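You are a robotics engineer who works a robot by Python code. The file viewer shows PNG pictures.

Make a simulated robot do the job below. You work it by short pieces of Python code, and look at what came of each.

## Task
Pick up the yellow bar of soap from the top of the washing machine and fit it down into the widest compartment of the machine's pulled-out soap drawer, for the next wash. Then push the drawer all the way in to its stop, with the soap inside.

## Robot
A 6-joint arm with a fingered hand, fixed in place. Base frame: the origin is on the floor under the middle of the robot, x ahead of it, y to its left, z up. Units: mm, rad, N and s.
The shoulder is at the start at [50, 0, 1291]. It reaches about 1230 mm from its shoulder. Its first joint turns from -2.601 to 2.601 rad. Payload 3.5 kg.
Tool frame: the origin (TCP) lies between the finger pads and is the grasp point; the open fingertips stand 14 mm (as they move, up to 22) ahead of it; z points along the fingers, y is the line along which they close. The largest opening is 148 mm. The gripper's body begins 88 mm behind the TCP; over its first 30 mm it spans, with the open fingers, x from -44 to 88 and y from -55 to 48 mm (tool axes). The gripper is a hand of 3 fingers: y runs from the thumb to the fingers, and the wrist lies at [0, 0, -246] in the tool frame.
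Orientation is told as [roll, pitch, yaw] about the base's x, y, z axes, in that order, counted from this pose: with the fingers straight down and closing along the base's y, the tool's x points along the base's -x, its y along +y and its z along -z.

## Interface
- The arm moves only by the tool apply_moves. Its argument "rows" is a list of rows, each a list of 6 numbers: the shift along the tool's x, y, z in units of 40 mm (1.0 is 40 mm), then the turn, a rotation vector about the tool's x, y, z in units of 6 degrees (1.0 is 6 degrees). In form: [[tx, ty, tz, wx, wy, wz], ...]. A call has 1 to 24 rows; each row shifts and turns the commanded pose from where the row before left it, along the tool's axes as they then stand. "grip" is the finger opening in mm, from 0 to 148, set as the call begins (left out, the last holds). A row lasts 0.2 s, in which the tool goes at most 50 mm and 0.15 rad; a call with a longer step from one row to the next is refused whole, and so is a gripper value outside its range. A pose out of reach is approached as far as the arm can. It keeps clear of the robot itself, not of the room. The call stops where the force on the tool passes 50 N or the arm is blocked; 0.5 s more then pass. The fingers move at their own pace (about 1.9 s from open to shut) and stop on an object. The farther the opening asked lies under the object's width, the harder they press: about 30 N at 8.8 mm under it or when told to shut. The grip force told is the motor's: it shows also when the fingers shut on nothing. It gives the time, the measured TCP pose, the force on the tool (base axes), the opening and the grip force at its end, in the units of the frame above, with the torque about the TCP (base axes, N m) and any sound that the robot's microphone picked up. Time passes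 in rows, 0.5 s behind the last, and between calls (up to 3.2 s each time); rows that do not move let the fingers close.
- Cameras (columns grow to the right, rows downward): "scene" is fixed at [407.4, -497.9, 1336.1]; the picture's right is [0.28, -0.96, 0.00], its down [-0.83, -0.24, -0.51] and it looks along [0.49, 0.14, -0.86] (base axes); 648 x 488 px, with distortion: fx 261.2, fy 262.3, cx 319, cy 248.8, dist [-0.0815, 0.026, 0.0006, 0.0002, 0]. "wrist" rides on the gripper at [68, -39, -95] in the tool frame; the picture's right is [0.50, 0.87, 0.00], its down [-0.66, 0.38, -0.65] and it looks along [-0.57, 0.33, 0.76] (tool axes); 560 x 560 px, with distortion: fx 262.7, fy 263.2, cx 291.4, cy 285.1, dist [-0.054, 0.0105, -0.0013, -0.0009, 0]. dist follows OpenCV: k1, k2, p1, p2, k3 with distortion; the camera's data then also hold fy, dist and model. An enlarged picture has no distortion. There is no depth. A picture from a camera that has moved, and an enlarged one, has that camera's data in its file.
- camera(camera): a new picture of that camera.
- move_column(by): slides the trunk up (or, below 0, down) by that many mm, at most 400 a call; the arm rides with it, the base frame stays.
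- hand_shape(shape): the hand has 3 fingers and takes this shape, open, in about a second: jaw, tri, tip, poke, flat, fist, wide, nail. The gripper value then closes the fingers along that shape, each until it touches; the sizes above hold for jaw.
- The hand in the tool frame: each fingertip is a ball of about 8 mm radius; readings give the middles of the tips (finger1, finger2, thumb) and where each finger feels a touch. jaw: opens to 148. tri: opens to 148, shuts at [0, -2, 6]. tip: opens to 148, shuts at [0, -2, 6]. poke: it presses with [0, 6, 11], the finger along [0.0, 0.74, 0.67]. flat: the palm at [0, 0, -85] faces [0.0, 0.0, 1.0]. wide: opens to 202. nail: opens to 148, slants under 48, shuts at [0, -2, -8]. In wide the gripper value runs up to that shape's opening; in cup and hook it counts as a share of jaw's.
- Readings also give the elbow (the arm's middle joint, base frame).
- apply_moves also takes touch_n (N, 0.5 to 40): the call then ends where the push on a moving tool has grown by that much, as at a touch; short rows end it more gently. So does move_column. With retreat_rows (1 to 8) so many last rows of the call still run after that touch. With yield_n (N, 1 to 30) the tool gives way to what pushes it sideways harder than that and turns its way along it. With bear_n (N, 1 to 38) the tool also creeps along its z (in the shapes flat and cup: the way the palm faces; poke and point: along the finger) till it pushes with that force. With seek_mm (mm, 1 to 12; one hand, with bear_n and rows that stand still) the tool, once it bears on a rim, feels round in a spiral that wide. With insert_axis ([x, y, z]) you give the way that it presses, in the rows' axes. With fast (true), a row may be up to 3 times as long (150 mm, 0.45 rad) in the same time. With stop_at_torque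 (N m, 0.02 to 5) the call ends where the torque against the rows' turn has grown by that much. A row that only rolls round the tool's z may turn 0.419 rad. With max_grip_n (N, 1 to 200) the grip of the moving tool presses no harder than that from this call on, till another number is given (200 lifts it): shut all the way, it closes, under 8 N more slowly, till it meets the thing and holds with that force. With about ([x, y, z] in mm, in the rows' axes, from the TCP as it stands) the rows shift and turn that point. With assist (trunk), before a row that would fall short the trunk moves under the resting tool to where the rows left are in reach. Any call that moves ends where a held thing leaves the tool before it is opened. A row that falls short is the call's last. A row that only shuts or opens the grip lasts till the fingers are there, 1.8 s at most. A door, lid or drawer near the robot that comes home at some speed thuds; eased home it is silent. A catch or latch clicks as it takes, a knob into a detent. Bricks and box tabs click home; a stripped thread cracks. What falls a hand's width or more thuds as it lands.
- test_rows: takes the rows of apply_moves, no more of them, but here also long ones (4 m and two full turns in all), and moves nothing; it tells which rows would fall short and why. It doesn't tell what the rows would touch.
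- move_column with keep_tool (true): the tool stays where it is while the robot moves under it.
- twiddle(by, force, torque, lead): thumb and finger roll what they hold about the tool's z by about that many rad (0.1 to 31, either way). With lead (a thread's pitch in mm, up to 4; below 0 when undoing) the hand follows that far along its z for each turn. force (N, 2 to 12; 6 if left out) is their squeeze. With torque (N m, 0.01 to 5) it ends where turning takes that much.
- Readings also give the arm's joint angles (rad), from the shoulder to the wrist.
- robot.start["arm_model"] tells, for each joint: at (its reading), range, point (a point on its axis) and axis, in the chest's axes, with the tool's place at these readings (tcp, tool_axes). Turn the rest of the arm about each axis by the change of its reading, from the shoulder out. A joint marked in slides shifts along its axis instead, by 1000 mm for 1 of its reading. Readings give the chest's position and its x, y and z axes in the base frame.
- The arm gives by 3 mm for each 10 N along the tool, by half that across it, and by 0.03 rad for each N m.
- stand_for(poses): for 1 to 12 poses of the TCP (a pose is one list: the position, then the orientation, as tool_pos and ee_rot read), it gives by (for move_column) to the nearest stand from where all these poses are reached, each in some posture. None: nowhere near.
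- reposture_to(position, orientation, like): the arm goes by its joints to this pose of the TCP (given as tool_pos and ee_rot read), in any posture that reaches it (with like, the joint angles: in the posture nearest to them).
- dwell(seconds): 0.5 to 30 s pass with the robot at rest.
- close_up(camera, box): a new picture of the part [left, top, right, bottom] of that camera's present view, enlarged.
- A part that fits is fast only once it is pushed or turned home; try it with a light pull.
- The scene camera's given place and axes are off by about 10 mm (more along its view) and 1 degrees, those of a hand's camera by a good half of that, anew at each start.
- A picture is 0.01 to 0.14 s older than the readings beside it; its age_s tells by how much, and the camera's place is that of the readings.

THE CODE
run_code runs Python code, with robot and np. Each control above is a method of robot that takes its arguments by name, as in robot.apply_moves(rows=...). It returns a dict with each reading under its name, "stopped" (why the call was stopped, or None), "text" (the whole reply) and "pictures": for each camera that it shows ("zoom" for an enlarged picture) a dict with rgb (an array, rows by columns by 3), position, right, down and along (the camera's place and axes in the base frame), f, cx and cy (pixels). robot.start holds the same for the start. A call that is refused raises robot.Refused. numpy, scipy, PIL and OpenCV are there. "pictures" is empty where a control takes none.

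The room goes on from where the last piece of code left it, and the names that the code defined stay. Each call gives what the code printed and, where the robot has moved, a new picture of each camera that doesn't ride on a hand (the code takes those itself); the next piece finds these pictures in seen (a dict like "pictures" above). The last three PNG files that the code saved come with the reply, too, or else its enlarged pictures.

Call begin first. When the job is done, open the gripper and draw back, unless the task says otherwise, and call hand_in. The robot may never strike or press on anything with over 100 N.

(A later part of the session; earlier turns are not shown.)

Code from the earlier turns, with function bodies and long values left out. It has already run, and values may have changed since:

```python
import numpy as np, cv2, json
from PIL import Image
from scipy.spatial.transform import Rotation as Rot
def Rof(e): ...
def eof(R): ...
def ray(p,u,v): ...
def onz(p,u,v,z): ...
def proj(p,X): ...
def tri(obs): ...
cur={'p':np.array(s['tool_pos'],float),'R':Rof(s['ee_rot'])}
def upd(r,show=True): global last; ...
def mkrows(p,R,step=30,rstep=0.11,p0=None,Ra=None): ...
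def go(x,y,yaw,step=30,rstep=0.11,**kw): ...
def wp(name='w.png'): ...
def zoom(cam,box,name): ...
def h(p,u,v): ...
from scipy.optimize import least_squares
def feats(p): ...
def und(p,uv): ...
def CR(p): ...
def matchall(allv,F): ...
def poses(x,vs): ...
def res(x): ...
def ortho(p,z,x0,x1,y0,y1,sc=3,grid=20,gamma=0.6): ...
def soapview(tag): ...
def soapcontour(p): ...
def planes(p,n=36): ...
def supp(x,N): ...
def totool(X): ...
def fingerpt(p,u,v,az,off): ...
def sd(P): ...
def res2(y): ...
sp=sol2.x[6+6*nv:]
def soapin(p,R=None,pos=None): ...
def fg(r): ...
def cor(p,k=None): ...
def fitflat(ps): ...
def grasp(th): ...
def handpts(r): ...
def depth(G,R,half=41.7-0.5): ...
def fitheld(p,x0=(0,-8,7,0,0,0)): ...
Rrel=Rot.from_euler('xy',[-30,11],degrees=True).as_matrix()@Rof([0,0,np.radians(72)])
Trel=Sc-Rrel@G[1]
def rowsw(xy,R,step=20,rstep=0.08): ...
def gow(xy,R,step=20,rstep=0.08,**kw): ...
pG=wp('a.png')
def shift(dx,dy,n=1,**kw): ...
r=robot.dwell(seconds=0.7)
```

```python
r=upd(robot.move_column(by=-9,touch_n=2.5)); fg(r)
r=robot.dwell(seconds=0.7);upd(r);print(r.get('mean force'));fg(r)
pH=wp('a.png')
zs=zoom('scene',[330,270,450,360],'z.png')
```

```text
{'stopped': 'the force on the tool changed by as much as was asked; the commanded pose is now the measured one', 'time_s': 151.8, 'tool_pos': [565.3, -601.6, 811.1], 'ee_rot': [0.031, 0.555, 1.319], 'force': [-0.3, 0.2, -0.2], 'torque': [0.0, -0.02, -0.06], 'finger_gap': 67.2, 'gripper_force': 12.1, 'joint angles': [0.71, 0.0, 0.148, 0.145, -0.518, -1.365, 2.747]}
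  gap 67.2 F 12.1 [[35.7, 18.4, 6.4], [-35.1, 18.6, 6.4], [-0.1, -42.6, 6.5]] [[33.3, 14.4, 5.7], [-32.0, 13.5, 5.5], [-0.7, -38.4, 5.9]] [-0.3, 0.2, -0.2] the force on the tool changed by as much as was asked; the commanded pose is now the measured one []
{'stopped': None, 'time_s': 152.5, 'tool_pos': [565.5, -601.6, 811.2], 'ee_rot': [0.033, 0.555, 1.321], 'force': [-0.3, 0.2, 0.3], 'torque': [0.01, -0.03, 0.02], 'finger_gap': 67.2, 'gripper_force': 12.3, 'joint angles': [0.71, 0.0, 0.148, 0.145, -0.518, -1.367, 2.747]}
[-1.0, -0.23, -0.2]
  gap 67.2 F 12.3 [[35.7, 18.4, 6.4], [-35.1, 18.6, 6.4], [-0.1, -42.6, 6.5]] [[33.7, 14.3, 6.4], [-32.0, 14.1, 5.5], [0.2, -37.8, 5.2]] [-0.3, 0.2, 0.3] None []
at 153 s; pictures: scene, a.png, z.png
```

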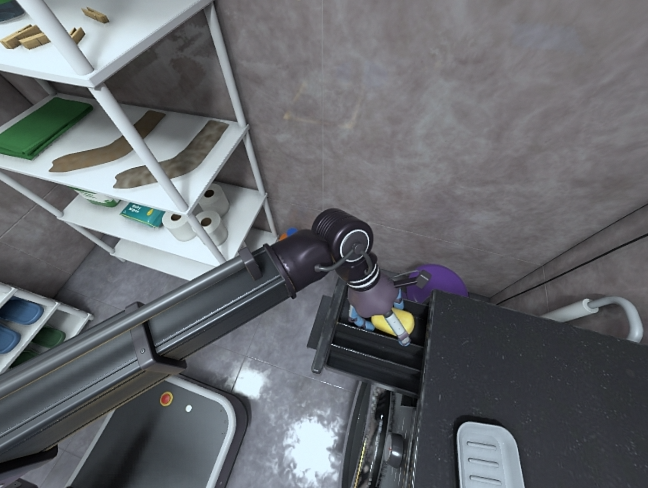

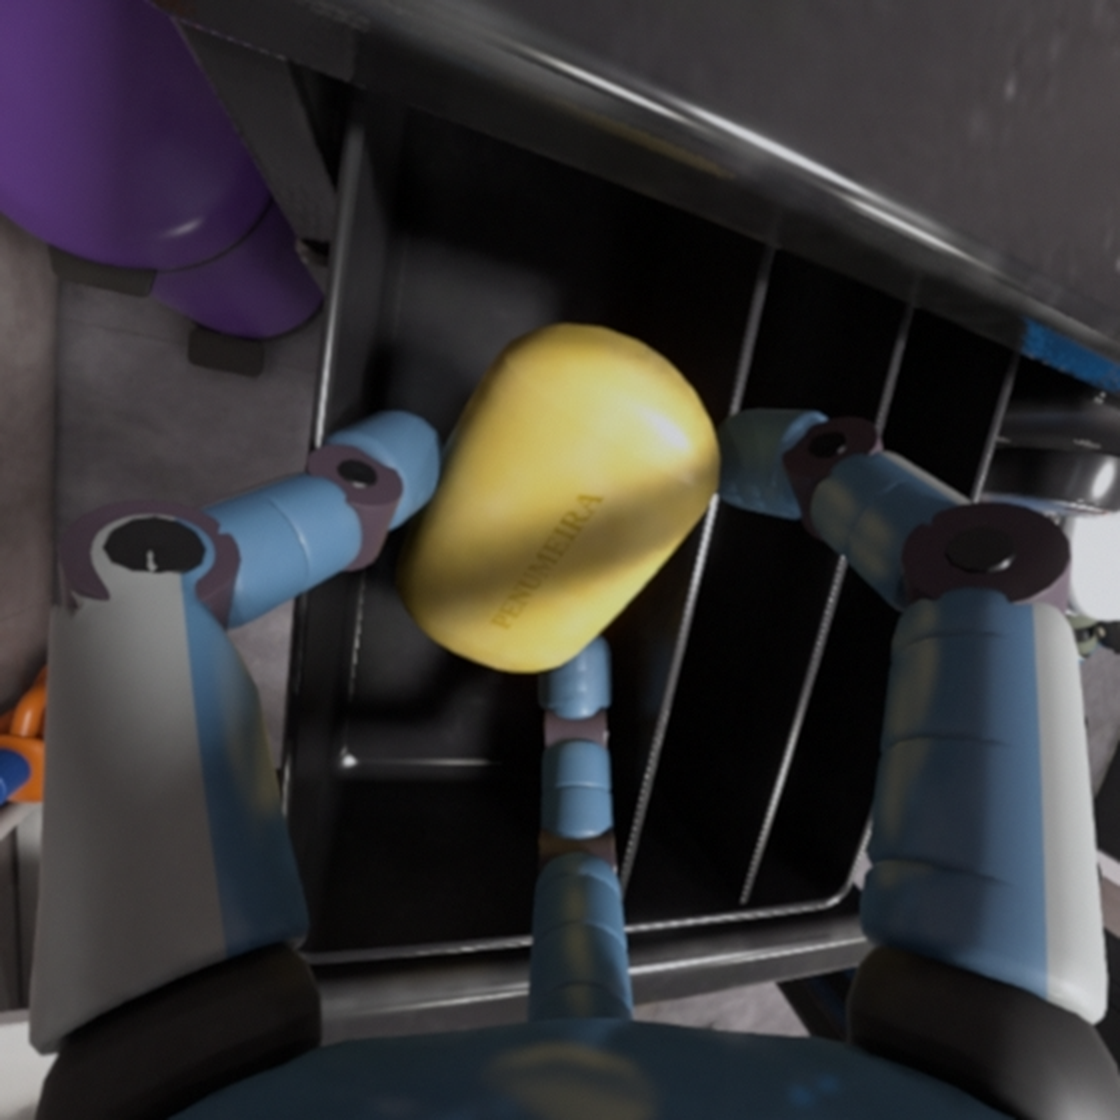

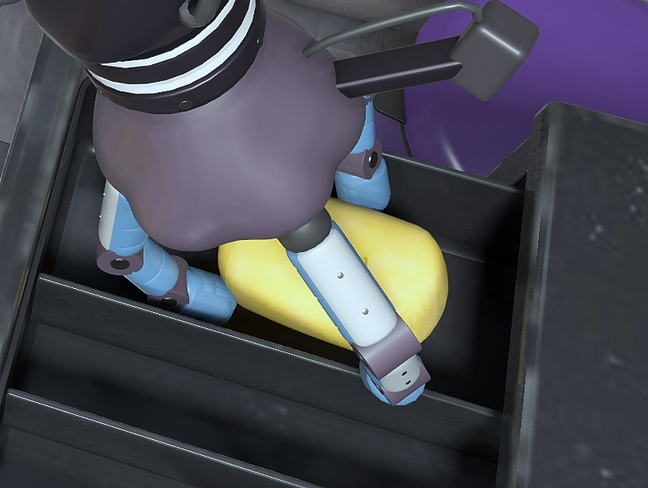

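```python
r=shift(-3.2,0,touch_n=2.5)
r=robot.dwell(seconds=0.7);upd(r,False);print(r.get('mean force'))
r=upd(robot.move_column(by=-8,touch_n=2)); fg(r)
r=robot.dwell(seconds=0.7);upd(r);print(r.get('mean force'));fg(r)
pH=wp('a.png')
zs=zoom('scene',[330,270,450,360],'z.png')
```

```text
{'stopped': None, 'time_s': 153.2, 'tool_pos': [561.4, -599.9, 811.5], 'ee_rot': [0.033, 0.555, 1.321], 'force': [0.9, -0.1, -0.4], 'torque': [0.0, -0.03, -0.01], 'finger_gap': 67.2, 'gripper_force': 11.9, 'joint angles': [0.714, 0.0, 0.147, 0.143, -0.518, -1.365, 2.744]}
[0.04, -0.25, -0.9]
{'stopped': 'the force on the tool changed by as much as was asked; the commanded pose is now the measured one', 'time_s': 155.1, 'tool_pos': [562.4, -601.3, 805.5], 'ee_rot': [0.034, 0.554, 1.32], 'force': [-1.2, -0.7, -0.6], 'torque': [0.02, -0.04, -0.02], 'finger_gap': 67.2, 'gripper_force': 11.8, 'joint angles': [0.714, 0.0, 0.147, 0.143, -0.52, -1.365, 2.744]}
  gap 67.2 F 11.8 [[35.7, 18.4, 6.4], [-35.1, 18.6, 6.4], [-0.1, -42.6, 6.5]] [[33.0, 13.6, 6.1], [-31.9, 13.5, 5.8], [-0.2, -37.5, 4.6]] [-1.2, -0.7, -0.6] the force on the tool changed by as much as was asked; the commanded pose is now the measured one []
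{'stopped': None, 'time_s': 155.8, 'tool_pos': [562.4, -601.3, 805.4], 'ee_rot': [0.034, 0.554, 1.32], 'force': [-1.7, 1.2, -0.2], 'torque': [0.02, 0.01, 0.02], 'finger_gap': 67.2, 'gripper_force': 11.9, 'joint angles': [0.714, 0.0, 0.147, 0.143, -0.52, -1.365, 2.744]}
[-1.17, 0.66, -0.32]
  gap 67.2 F 11.9 [[35.7, 18.4, 6.4], [-35.1, 18.6, 6.4], [-0.1, -42.6, 6.5]] [[33.3, 13.6, 6.4], [-31.8, 14.6, 5.8], [0.0, -38.0, 5.2]] [-1.7, 1.2, -0.2] None []
at 156 s; pictures: scene, a.png, z.png
```

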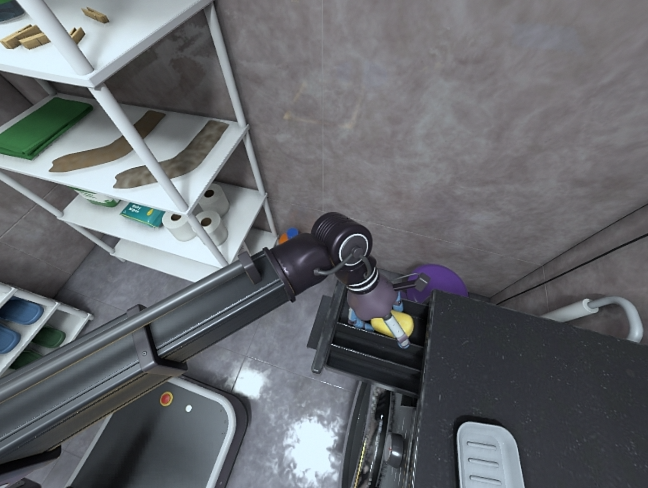

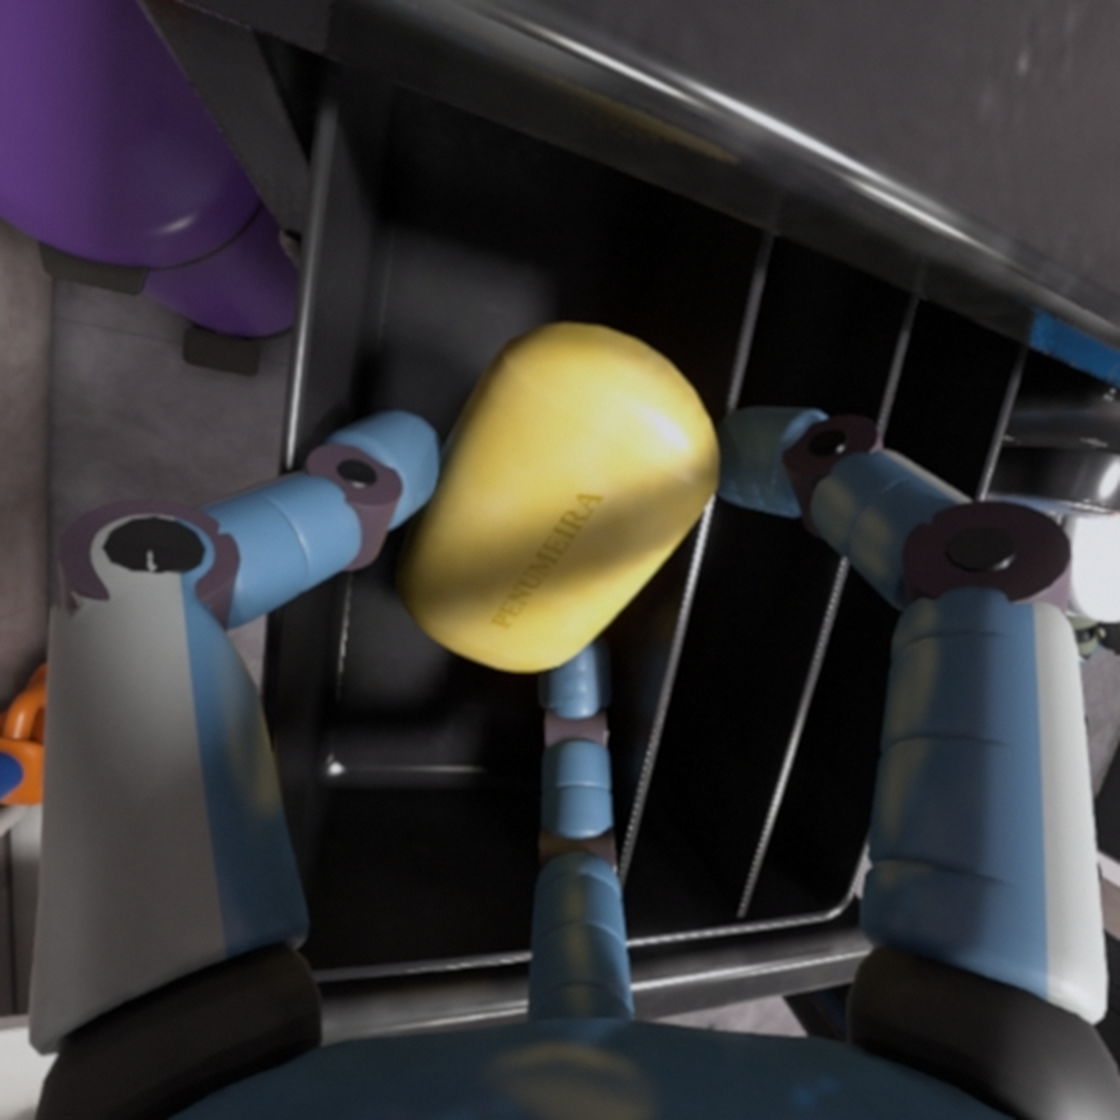

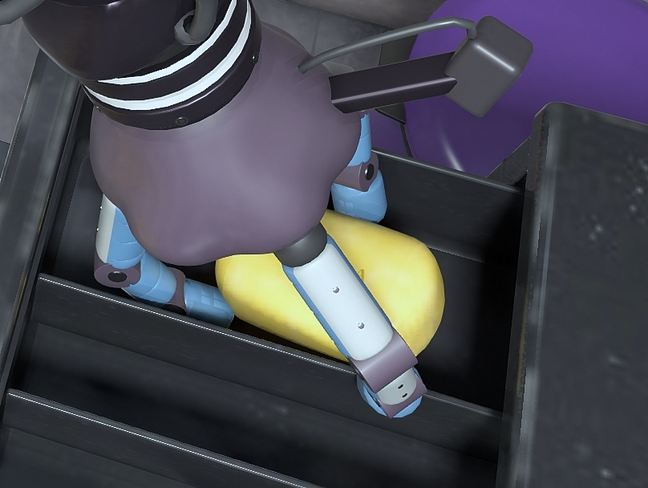

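```python
r=shift(-2.5,0,touch_n=2)
r=robot.dwell(seconds=0.7);upd(r,False);print(r.get('mean force'))
r=robot.apply_moves(rows=[[0]*6]*5,grip=72);upd(r);fg(r);print(r['text'])
pH=wp('a.png')
zs=zoom('scene',[330,270,450,360],'z.png')
```

```text
{'stopped': "stopped in row 1: the force on the tool changed by as much as was asked; the commanded pose now lies on the row's line, as far along as the tool got", 'time_s': 157.3, 'tool_pos': [560.4, -602.0, 805.4], 'ee_rot': [0.035, 0.554, 1.321], 'force': [1.5, 0.6, -0.2], 'torque': [-0.01, 0.04, 0.02], 'finger_gap': 67.3, 'gripper_force': 12.0, 'joint angles': [0.716, 0.0, 0.147, 0.143, -0.52, -1.365, 2.74]}
[1.44, 0.24, -0.83]
{'stopped': None, 'time_s': 160.4, 'tool_pos': [560.2, -601.8, 807.8], 'ee_rot': [0.028, 0.555, 1.314], 'force': [-3.0, -1.0, 2.9], 'torque': [-0.03, -0.27, -0.07], 'finger_gap': 70.5, 'gripper_force': 0.0, 'joint angles': [0.716, 0.0, 0.147, 0.143, -0.518, -1.361, 2.745]}
  gap 70.5 F 0.0 [[37.3, 18.3, 6.1], [-38.0, 17.8, 7.4], [-0.2, -45.7, 6.0]] [None, [-33.9, 13.5, 7.5], [-4.4, -58.7, -15.6]] [-3.0, -1.0, 2.9] None []
time_s: 160.4
tool_pos: [560.2, -601.8, 807.8]
ee_rot: [0.028, 0.555, 1.314]
force: [-3.0, -1.0, 2.9]
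mean force: [-1.31, -0.05, 0.15]
torque: [-0.03, -0.27, -0.07]
finger_gap: 70.5
gripper_force: 0.0
shape: jaw
fingertips: [[37.3, 18.3, 6.1], [-38.0, 17.8, 7.4], [-0.2, -45.7, 6.0]]
touch: [-, [-33.9, 13.5, 7.5], [-4.4, -58.7, -15.6]]
joint angles: [0.716, 0.0, 0.147, 0.143, -0.518, -1.361, 2.745]
elbow: [523.5, -413.0, 1017.0]
joints allow a turn about the tool's z of: [0.175, -5.76]
trunk travel left (down, up): [-531.0, 439.0]
chest position: [-0.7, -0.9, 1015.8]
chest axes: [[1.0, -0.0003, 0.0004], [0.0003, 1.0, -0.0001], [-0.0004, 0.0001, 1.0]]
at 160 s; pictures: scene, a.png, z.png
```

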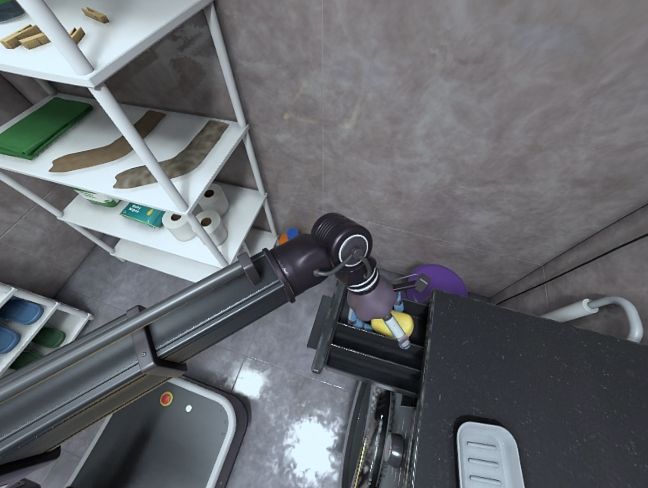

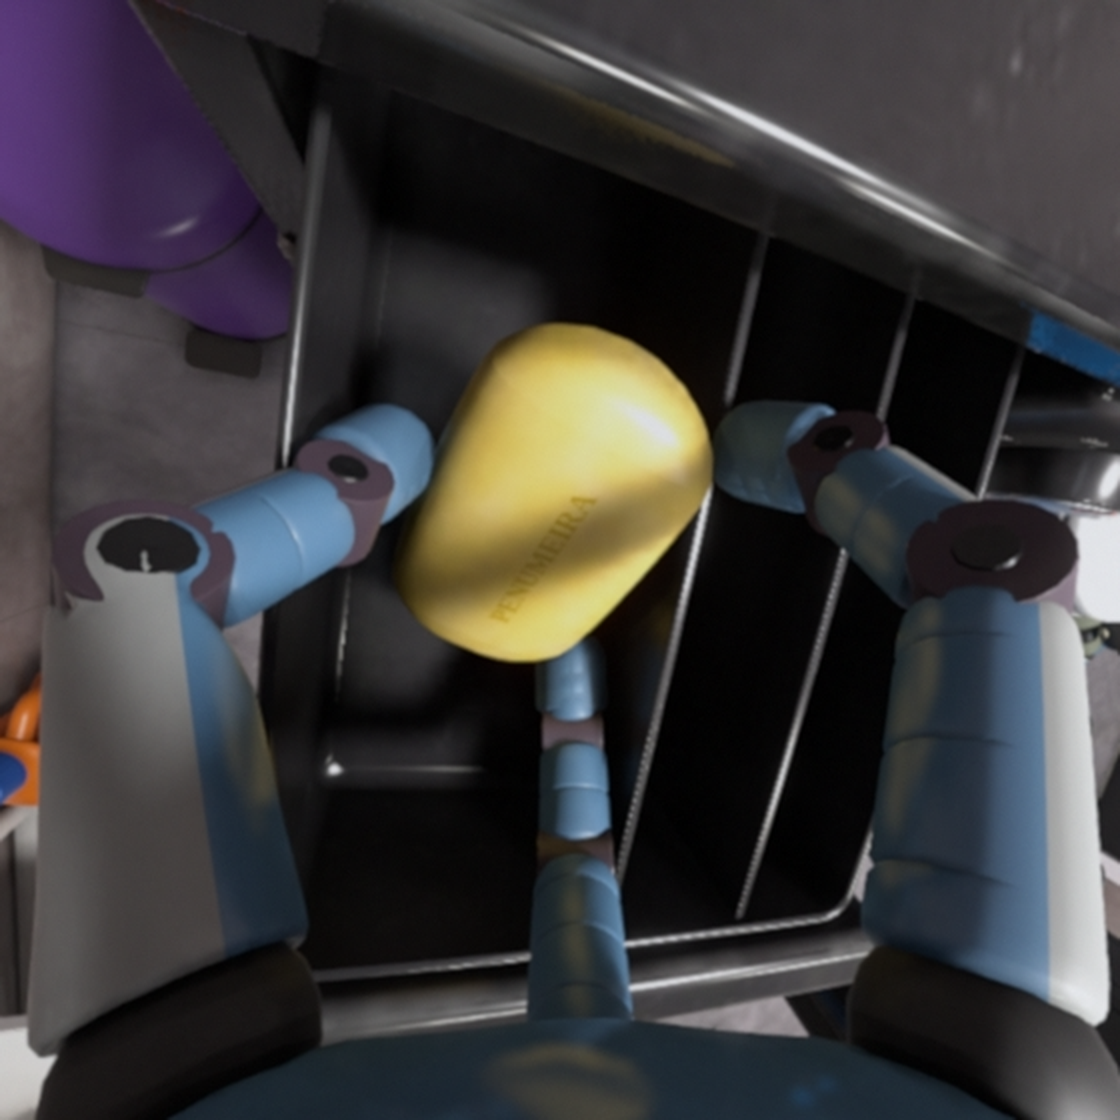

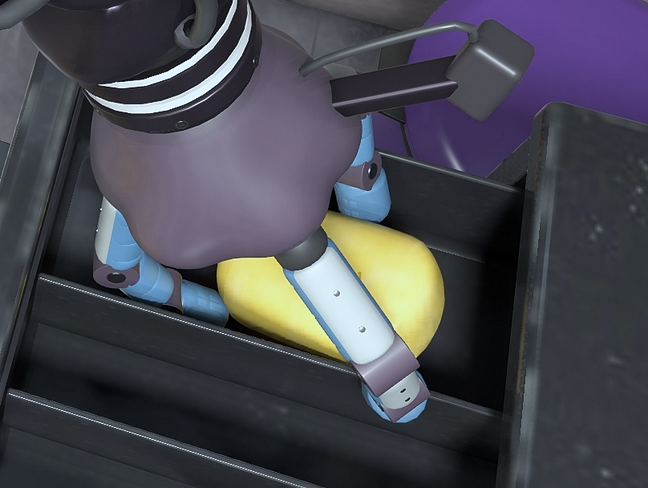

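```python
r=robot.dwell(seconds=0.5);upd(r,False);fg(r)
r=robot.apply_moves(rows=[[0]*6]*4,grip=76);upd(r);fg(r);print(r['text'])
r=robot.dwell(seconds=0.5);upd(r,False);fg(r)
pH=wp('a.png')
zs=zoom('scene',[330,270,450,360],'z.png')
```

```text
gap 70.8 F 0.1 [[37.3, 18.3, 6.1], [-38.0, 17.5, 5.7], [0.0, -46.8, 6.0]] [None, [-34.6, 12.8, 6.4], [-4.3, -58.3, -15.4]] [-4.0, -1.2, 1.9] None []
{'stopped': None, 'time_s': 162.9, 'tool_pos': [559.2, -600.3, 807.9], 'ee_rot': [0.023, 0.555, 1.312], 'force': [-4.7, 0.8, 3.1], 'torque': [-0.06, -0.22, 0.0], 'finger_gap': 75.6, 'gripper_force': 0.1, 'joint angles': [0.717, 0.0, 0.145, 0.141, -0.517, -1.358, 2.749]}
  gap 75.6 F 0.1 [[38.3, 18.5, 5.8], [-37.4, 19.0, 6.3], [0.4, -49.1, 6.4]] [None, None, [-3.6, -61.6, -14.3]] [-4.7, 0.8, 3.1] None []
time_s: 162.9
tool_pos: [559.2, -600.3, 807.9]
ee_rot: [0.023, 0.555, 1.312]
force: [-4.7, 0.8, 3.1]
mean force: [-3.8, 0.39, 1.23]
torque: [-0.06, -0.22, 0.0]
finger_gap: 75.6
gripper_force: 0.1
shape: jaw
fingertips: [[38.3, 18.5, 5.8], [-37.4, 19.0, 6.3], [0.4, -49.1, 6.4]]
touch: [-, -, [-3.6, -61.6, -14.3]]
joint angles: [0.717, 0.0, 0.145, 0.141, -0.517, -1.358, 2.749]
elbow: [521.1, -412.8, 1014.4]
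joints allow a turn about the tool's z of: [0.175, -5.76]
trunk travel left (down, up): [-531.0, 439.0]
chest position: [-0.8, -0.8, 1015.8]
chest axes: [[1.0, -0.0002, 0.0005], [0.0002, 1.0, -0.0002], [-0.0005, 0.0002, 1.0]]
  gap 75.6 F 0.2 [[38.3, 18.5, 5.8], [-37.4, 19.0, 6.3], [0.4, -49.1, 6.4]] [None, None, [-4.1, -61.2, -13.9]] [-5.2, 1.0, 3.3] None []
at 163 s; pictures: scene, a.png, z.png
```

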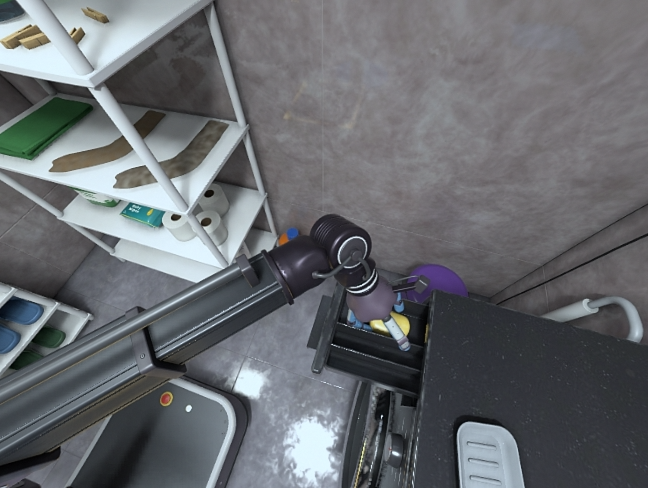

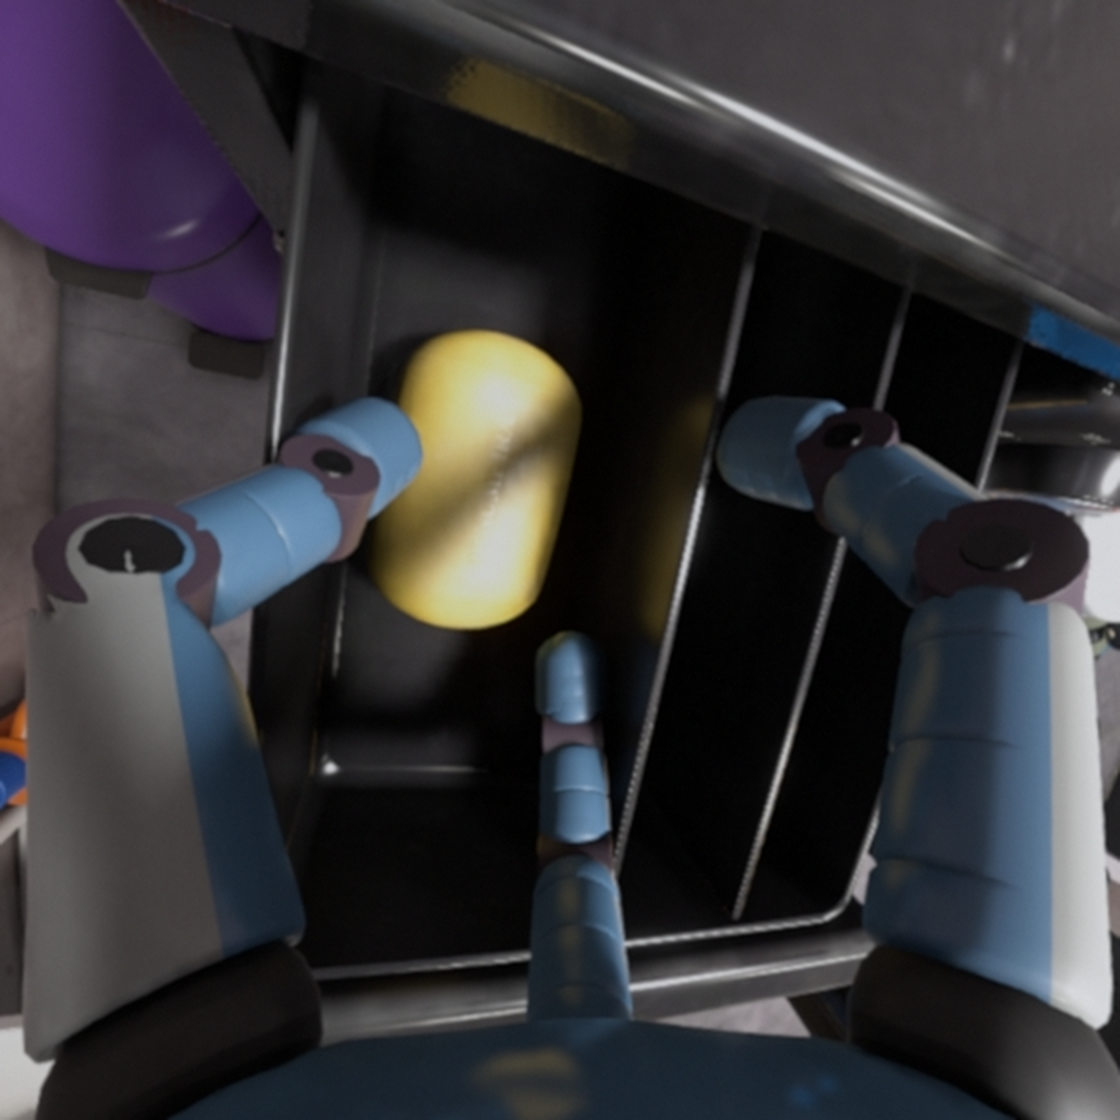

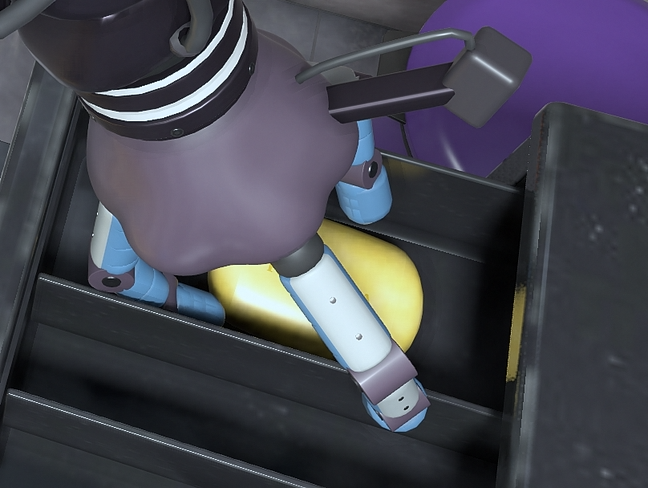

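```python
r=upd(robot.move_column(by=25)); fg(r)
r=upd(robot.move_column(by=75)); fg(r)
robot.dwell(seconds=0.5)
pI=wp('a.png')
Rp=Rot.from_euler('x',-55,degrees=True).as_matrix()@Rof([0,0,np.radians(60)])
print(Rp[:,2]*100, robot.test_rows(rows=rowsw([540,-400],Rp))['text'])
PLs=planes(cor(pI));g=least_squares(lambda x:supp([x[0],x[1],x[3],x[2],*sp[4:]],PLs[:,:3])-PLs[:,3],[585,-600,1.4,756],loss='soft_l1');print(g.x,np.degrees(g.x[2]))
```

```text
{'stopped': None, 'time_s': 164.6, 'tool_pos': [562.0, -600.4, 832.2], 'ee_rot': [0.026, 0.555, 1.313], 'force': [1.0, 0.3, 0.2], 'torque': [0.02, 0.0, -0.04], 'finger_gap': 76.0, 'gripper_force': 0.1, 'joint angles': [0.716, 0.0, 0.147, 0.143, -0.518, -1.361, 2.749]}
  gap 76.0 F 0.1 [[39.6, 21.6, 5.8], [-39.5, 21.8, 5.5], [0.2, -46.1, 6.9]] [None, [-50.2, 36.7, -8.5], None] [1.0, 0.3, 0.2] None []
{'stopped': None, 'time_s': 166.0, 'tool_pos': [561.0, -601.9, 906.6], 'ee_rot': [0.026, 0.553, 1.314], 'force': [-0.4, -0.8, -1.0], 'torque': [0.01, 0.01, -0.01], 'finger_gap': 76.2, 'gripper_force': 0.1, 'joint angles': [0.716, 0.0, 0.147, 0.143, -0.517, -1.36, 2.747]}
  gap 76.2 F 0.1 [[39.9, 23.0, 5.8], [-39.8, 22.8, 5.9], [0.2, -46.1, 6.9]] None [-0.4, -0.8, -1.0] None []
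[  0.  -81.9 -57.4] would fall short: row 5, 6, 7, 8, 9, 10, 11 (row 5: joint 6 at its end (1 is at the shoulder); short by 7.0 mm and 0.017 rad; another posture of the arm reaches the last pose; with assist the robot looks for a place from which the rows are in reach)
fingertips at the last pose, as now bent (base frame): [[499.0, -418.0, 990.0], [539.0, -378.0, 933.0], [578.0, -418.0, 990.0]]
[ 579.4 -611.4    1.5  754. ] 86.77311690000022
at 167 s; pictures: scene, a.png
```

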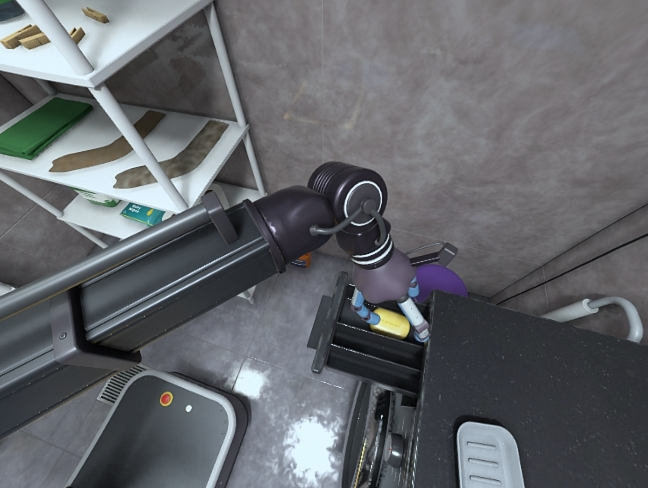

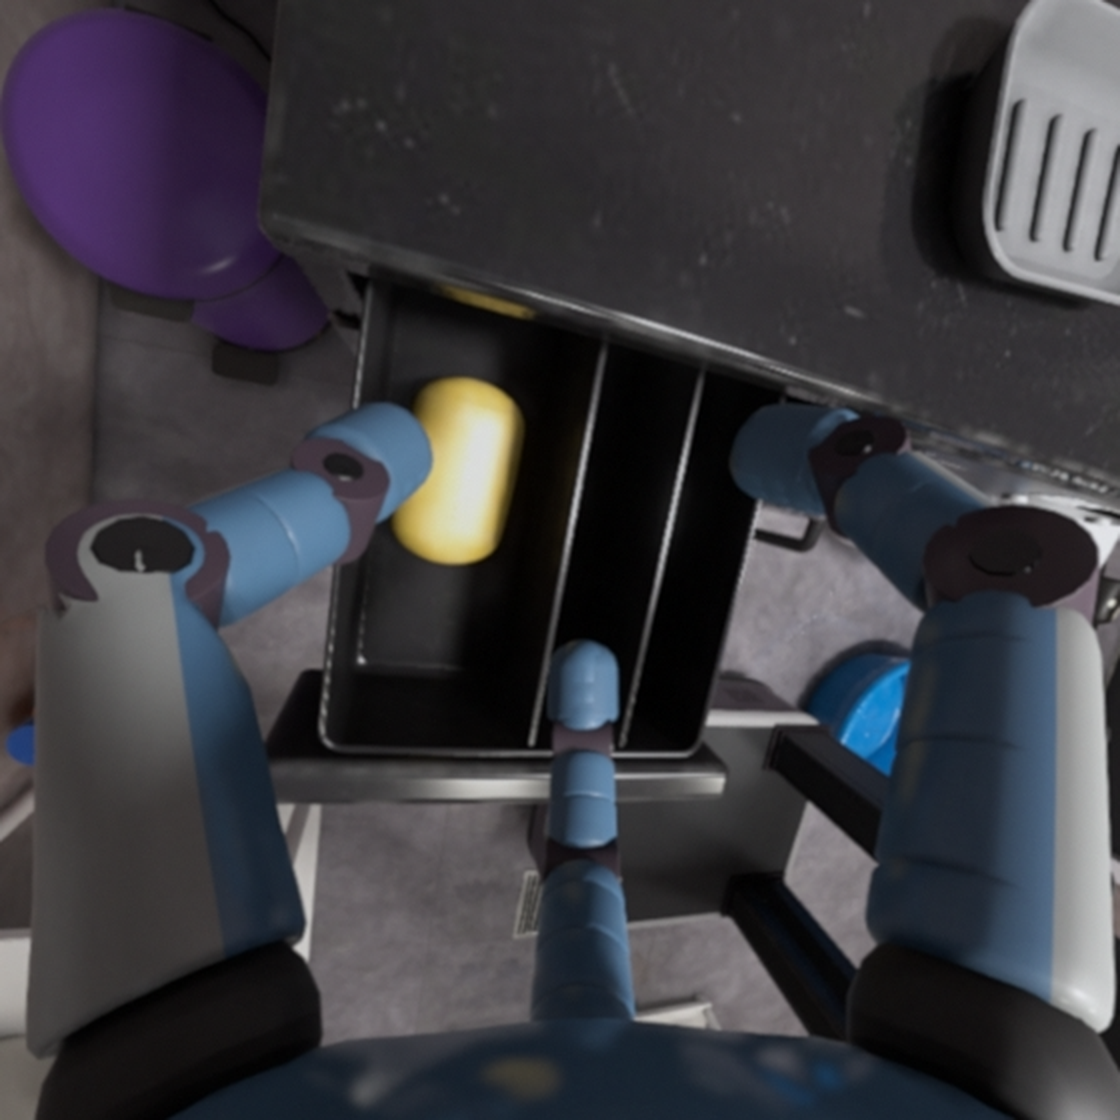

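```python
Rp=Rot.from_euler('x',-55,degrees=True).as_matrix()@Rof([0,0,np.radians(110)])
print(robot.test_rows(rows=rowsw([540,-415],Rp))['text'])
p0,R_0=cur['p'].copy(),cur['R'].copy()
r=gow([540,-415],Rp,step=20,rstep=0.08,grip=0,max_grip_n=10)
if r is not None:
    fg(r)
    r=upd(robot.move_column(by=860-cur['p'][2]))
    robot.dwell(seconds=0.5)
    pJ=wp('a.png')
    print(robot.test_rows(rows=rowsw([540,-670],Rp))['text'])
```

```text
every row is in reach
fingertips at the last pose, as now bent (base frame): [[531.0, -446.0, 1008.0], [504.0, -402.0, 947.0], [582.0, -411.0, 958.0]]
{'stopped': None, 'time_s': 170.1, 'tool_pos': [538.7, -416.0, 975.9], 'ee_rot': [0.453, 0.883, 2.135], 'force': [0.2, -0.2, 0.2], 'torque': [-0.02, 0.02, -0.04], 'finger_gap': 0.0, 'gripper_force': 9.4, 'joint angles': [0.414, 0.0, 0.049, 0.045, -0.922, -1.234, 2.55]}
  gap 0.0 F 9.4 [[6.7, 3.7, 5.5], [-6.4, 3.8, 7.0], [0.5, -4.8, 6.5]] None [0.2, -0.2, 0.2] None []
{'stopped': None, 'time_s': 171.9, 'tool_pos': [537.4, -416.7, 860.3], 'ee_rot': [0.453, 0.883, 2.135], 'force': [0.7, 0.4, -0.7], 'torque': [-0.02, 0.01, -0.03], 'finger_gap': 0.0, 'gripper_force': 10.2, 'joint angles': [0.415, 0.0, 0.049, 0.045, -0.922, -1.234, 2.55]}
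every row is in reach
fingertips at the last pose, as now bent (base frame): [[539.0, -679.0, 862.0], [535.0, -673.0, 851.0], [545.0, -674.0, 854.0]]
at 172 s; pictures: scene, a.png
```

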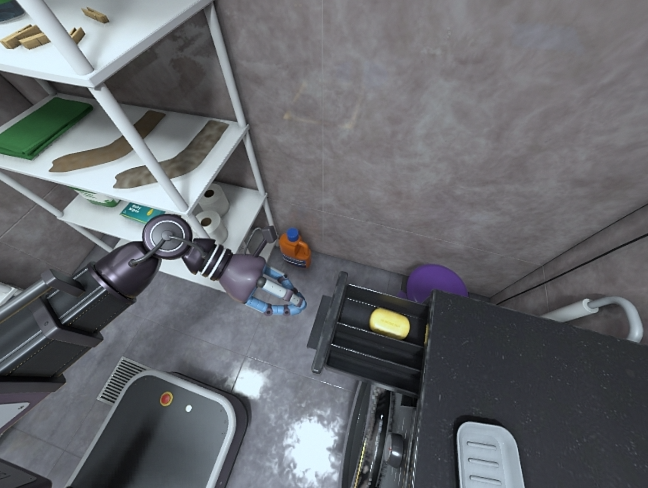

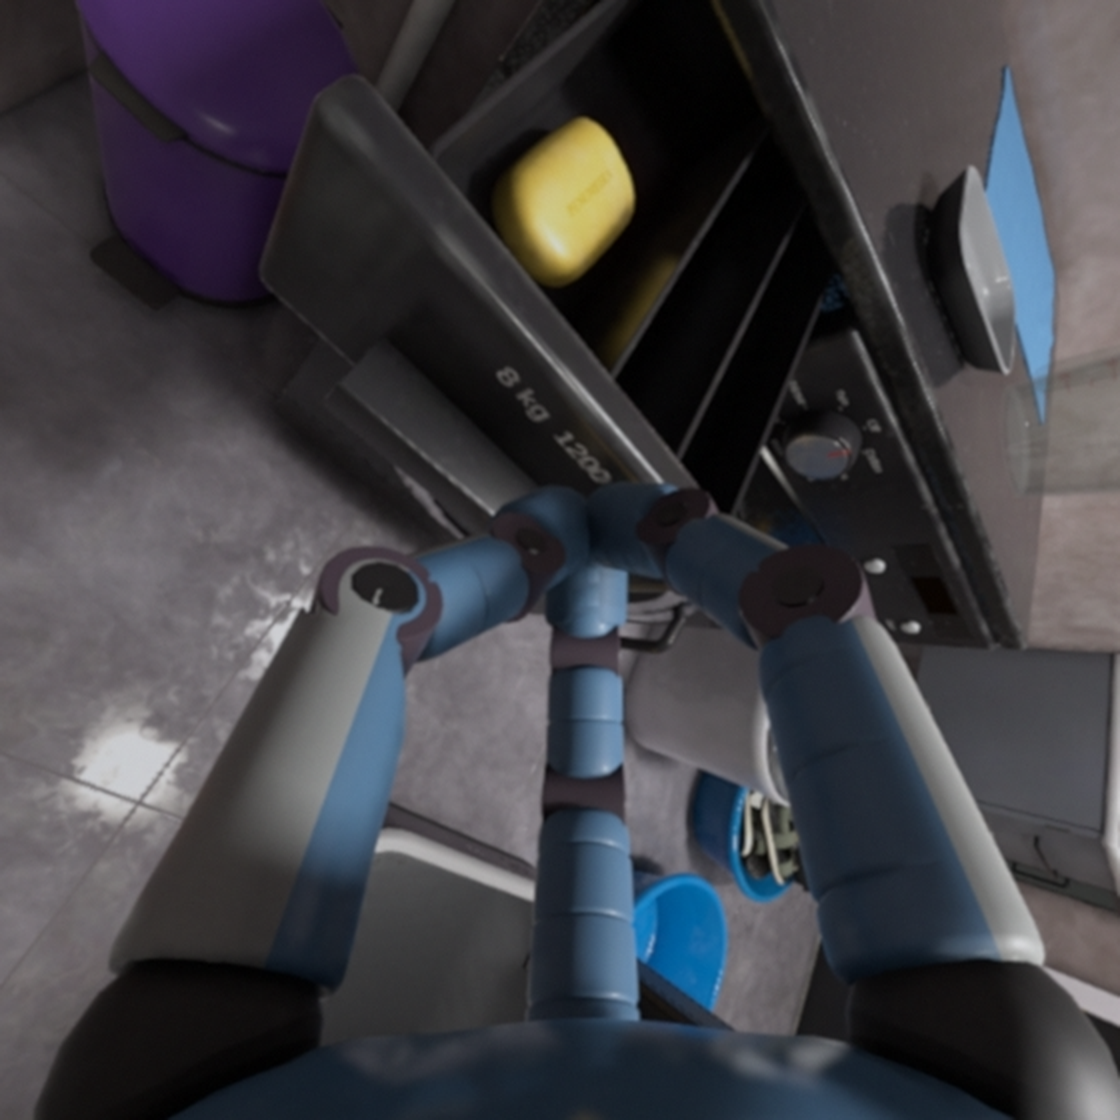

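```python
r=upd(robot.move_column(by=798-cur['p'][2],touch_n=3))
r=shift(540-cur['p'][0],-25,n=2,touch_n=3)
r=shift(0,-40,n=8,touch_n=2.5); fg(r)
r=robot.dwell(seconds=0.5);upd(r,False);print(r.get('mean force'))
pK=wp('a.png')
zs=zoom('scene',[270,255,450,390],'z.png')
```

```text
{'stopped': None, 'time_s': 176.8, 'tool_pos': [539.7, -415.8, 796.9], 'ee_rot': [0.452, 0.882, 2.132], 'force': [0.2, 0.8, 0.4], 'torque': [0.03, 0.01, 0.0], 'finger_gap': 0.0, 'gripper_force': 10.4, 'joint angles': [0.415, 0.0, 0.049, 0.045, -0.918, -1.234, 2.548]}
{'stopped': None, 'time_s': 178.7, 'tool_pos': [539.3, -444.0, 797.9], 'ee_rot': [0.453, 0.883, 2.134], 'force': [-0.3, -0.5, 0.6], 'torque': [0.01, 0.0, -0.03], 'finger_gap': 0.0, 'gripper_force': 9.8, 'joint angles': [0.459, 0.0, 0.054, 0.051, -0.911, -1.197, 2.52]}
{'stopped': None, 'time_s': 180.8, 'tool_pos': [537.1, -481.2, 796.4], 'ee_rot': [0.453, 0.883, 2.134], 'force': [-0.7, 0.2, 0.5], 'torque': [0.0, 0.01, -0.01], 'finger_gap': 0.0, 'gripper_force': 10.2, 'joint angles': [0.52, 0.0, 0.063, 0.059, -0.895, -1.15, 2.48]}
  gap 0.0 F 10.2 [[6.0, 3.4, 6.2], [-6.4, 3.8, 7.0], [0.5, -4.8, 6.5]] None [-0.7, 0.2, 0.5] None []
[0.37, 1.12, 0.46]
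at 181 s; pictures: scene, a.png, z.png
```

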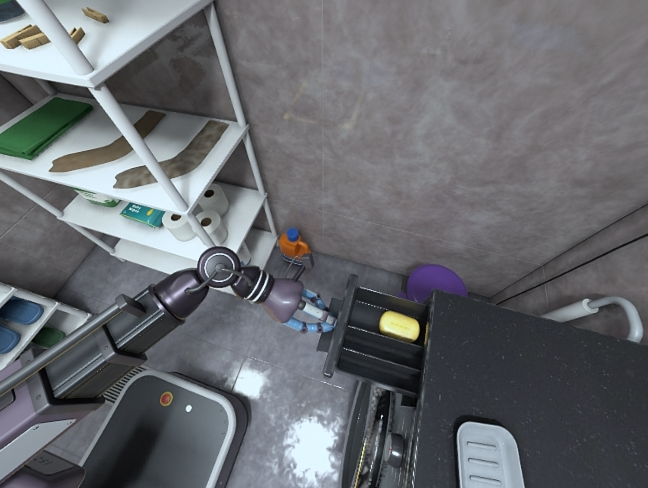

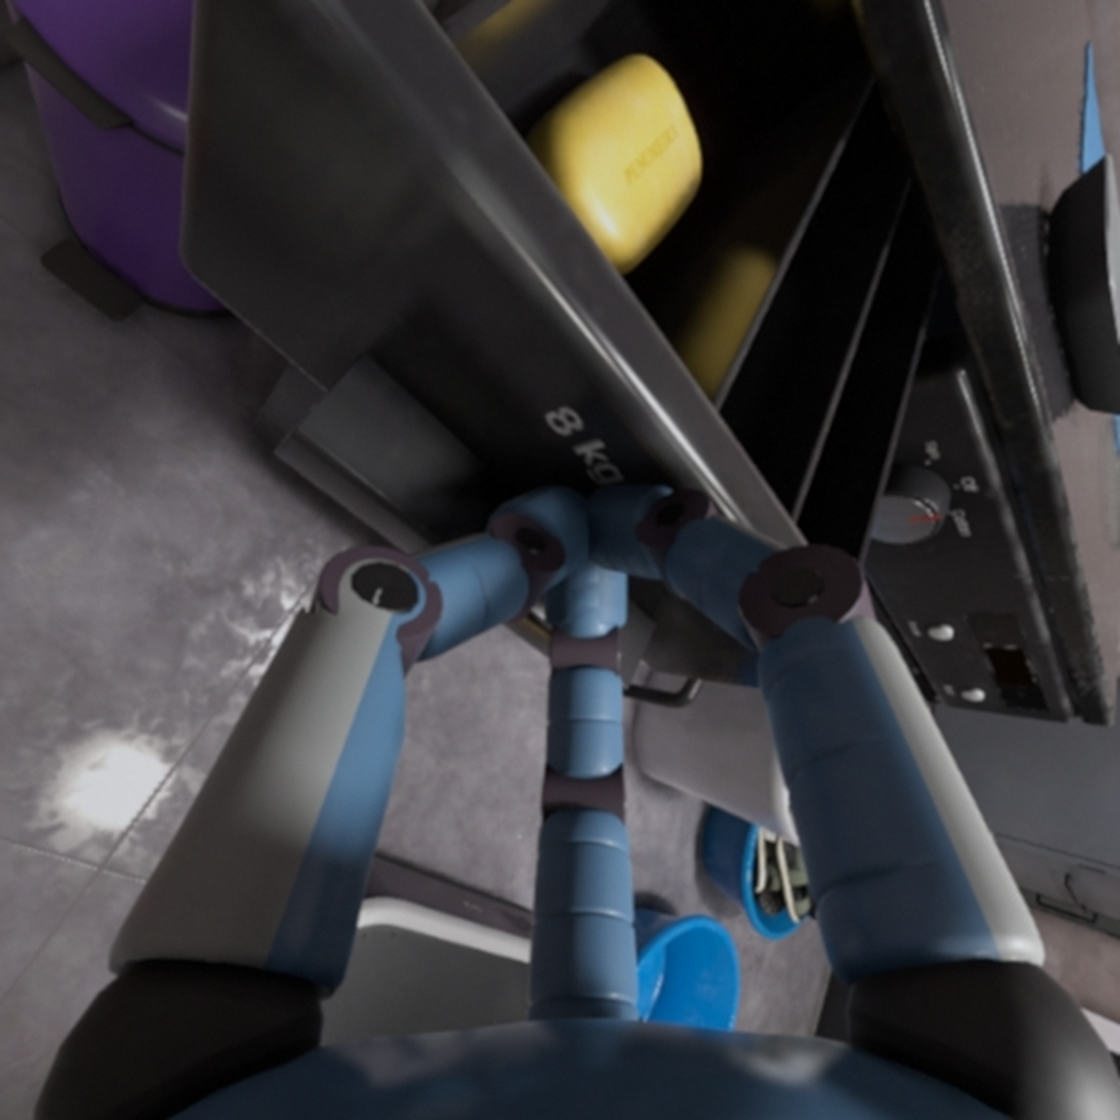

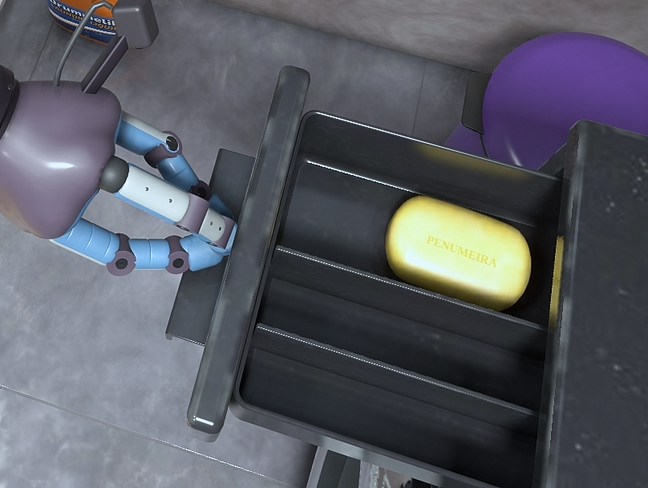

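```python
r=shift(1.5,-125,n=24,touch_n=6); fg(r)
r=robot.dwell(seconds=0.5);upd(r,False);print(r.get('mean force'))
pK=wp('a.png')
zs=zoom('scene',[330,265,490,385],'z.png')
```

```text
{'stopped': None, 'time_s': 186.9, 'tool_pos': [536.8, -607.3, 797.2], 'ee_rot': [0.453, 0.883, 2.134], 'force': [-0.1, 1.3, 0.4], 'torque': [-0.05, -0.03, 0.01], 'finger_gap': 0.0, 'gripper_force': 10.3, 'joint angles': [0.693, 0.0, 0.099, 0.096, -0.836, -1.018, 2.353]}
  gap 0.0 F 10.3 [[5.6, 3.6, 5.1], [-6.4, 3.8, 7.0], [0.5, -4.8, 6.5]] None [-0.1, 1.3, 0.4] None []
[0.25, 1.34, 0.03]
at 187 s; pictures: scene, a.png, z.png
```

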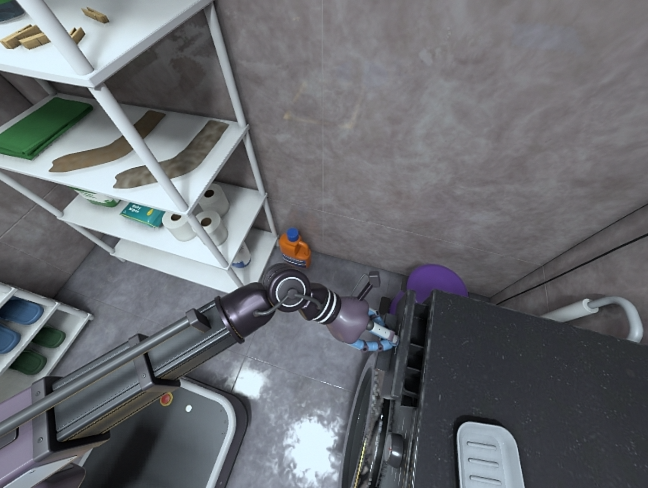

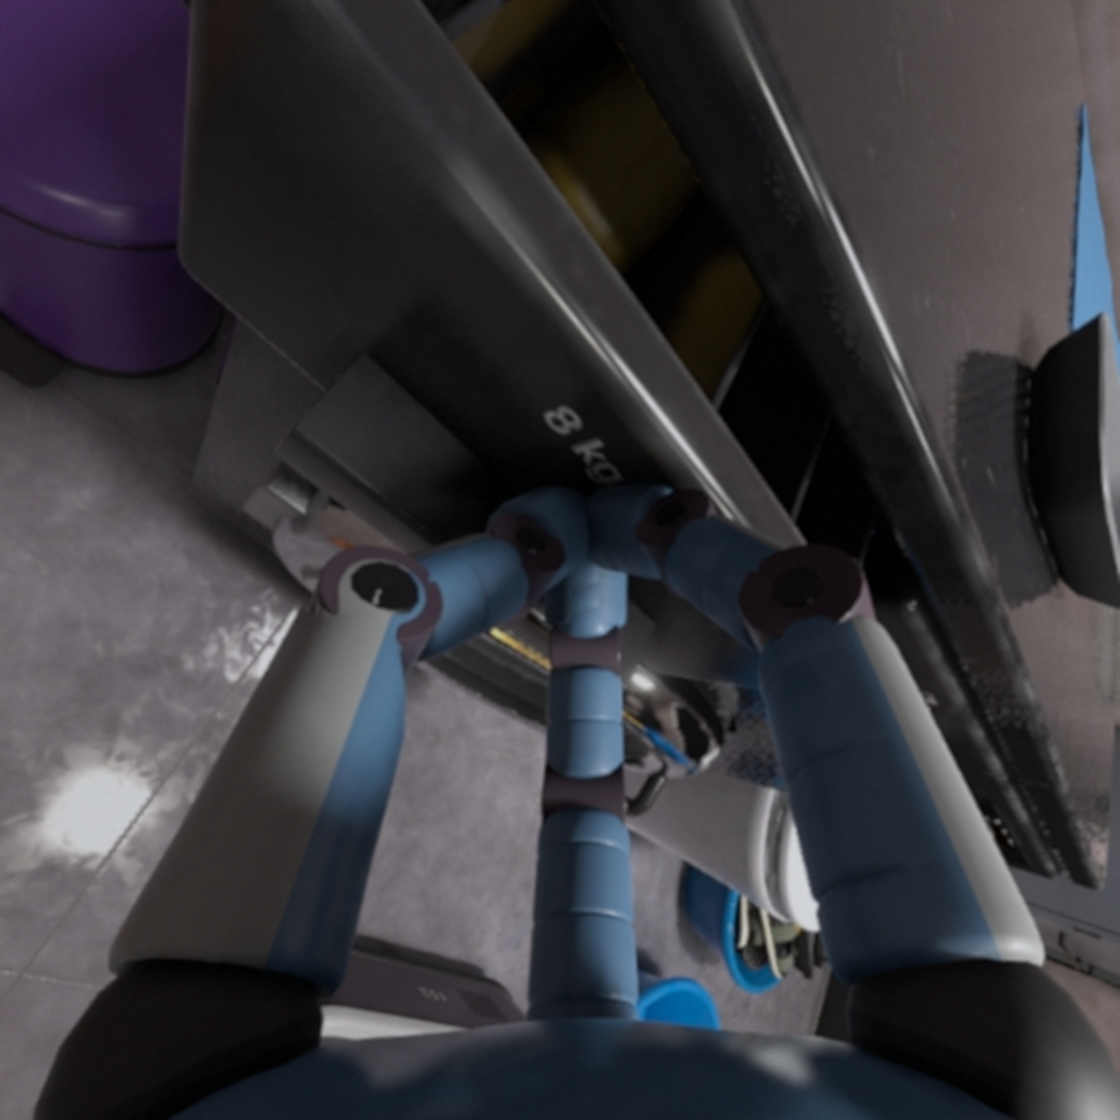

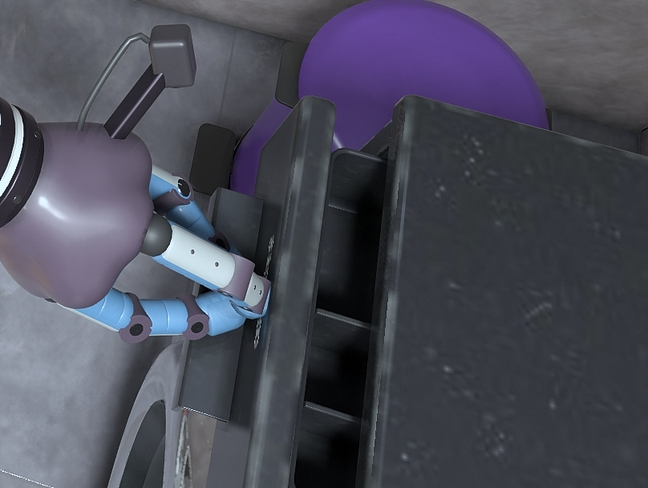

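```python
r=shift(0,-48,n=24,touch_n=8); print(r['text'])
r=robot.dwell(seconds=0.5);upd(r,False);print(r.get('mean force'))
pK=wp('a.png')
zs=zoom('scene',[360,270,480,420],'z.png')
```

```text
{'stopped': "stopped in row 24: the force on the tool changed by as much as was asked; the commanded pose now lies on the row's line, as far along as the tool got", 'time_s': 193.0, 'tool_pos': [539.1, -650.0, 796.8], 'ee_rot': [0.455, 0.885, 2.134], 'force': [-0.2, 2.0, 0.6], 'torque': [0.03, 0.04, 0.02], 'finger_gap': 0.0, 'gripper_force': 10.1, 'joint angles': [0.742, 0.0, 0.113, 0.11, -0.817, -0.981, 2.314]}
time_s: 193.0
tool_pos: [539.1, -650.0, 796.8]
ee_rot: [0.455, 0.885, 2.134]
force: [-0.2, 2.0, 0.6]
torque: [0.03, 0.04, 0.02]
finger_gap: 0.0
gripper_force: 10.1
shape: jaw
fingertips: [[5.6, 3.6, 5.1], [-6.4, 3.8, 7.0], [-0.4, -5.1, 6.8]]
joint angles: [0.742, 0.0, 0.113, 0.11, -0.817, -0.981, 2.314]
elbow: [464.7, -381.8, 937.9]
joints allow a turn about the tool's z of: [0.698, -5.236]
trunk travel left (down, up): [-452.0, 518.0]
chest position: [0.1, 0.1, 938.0]
chest axes: [[1.0, -0.0001, 0.0], [0.0001, 1.0, -0.0001], [0.0, 0.0001, 1.0]]
heard: click
stopped in row 24: the force on the tool changed by as much as was asked; the commanded pose now lies on the row's line, as far along as the tool got
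[-0.19, 3.02, -0.56]
at 194 s; pictures: scene, a.png, z.png
```

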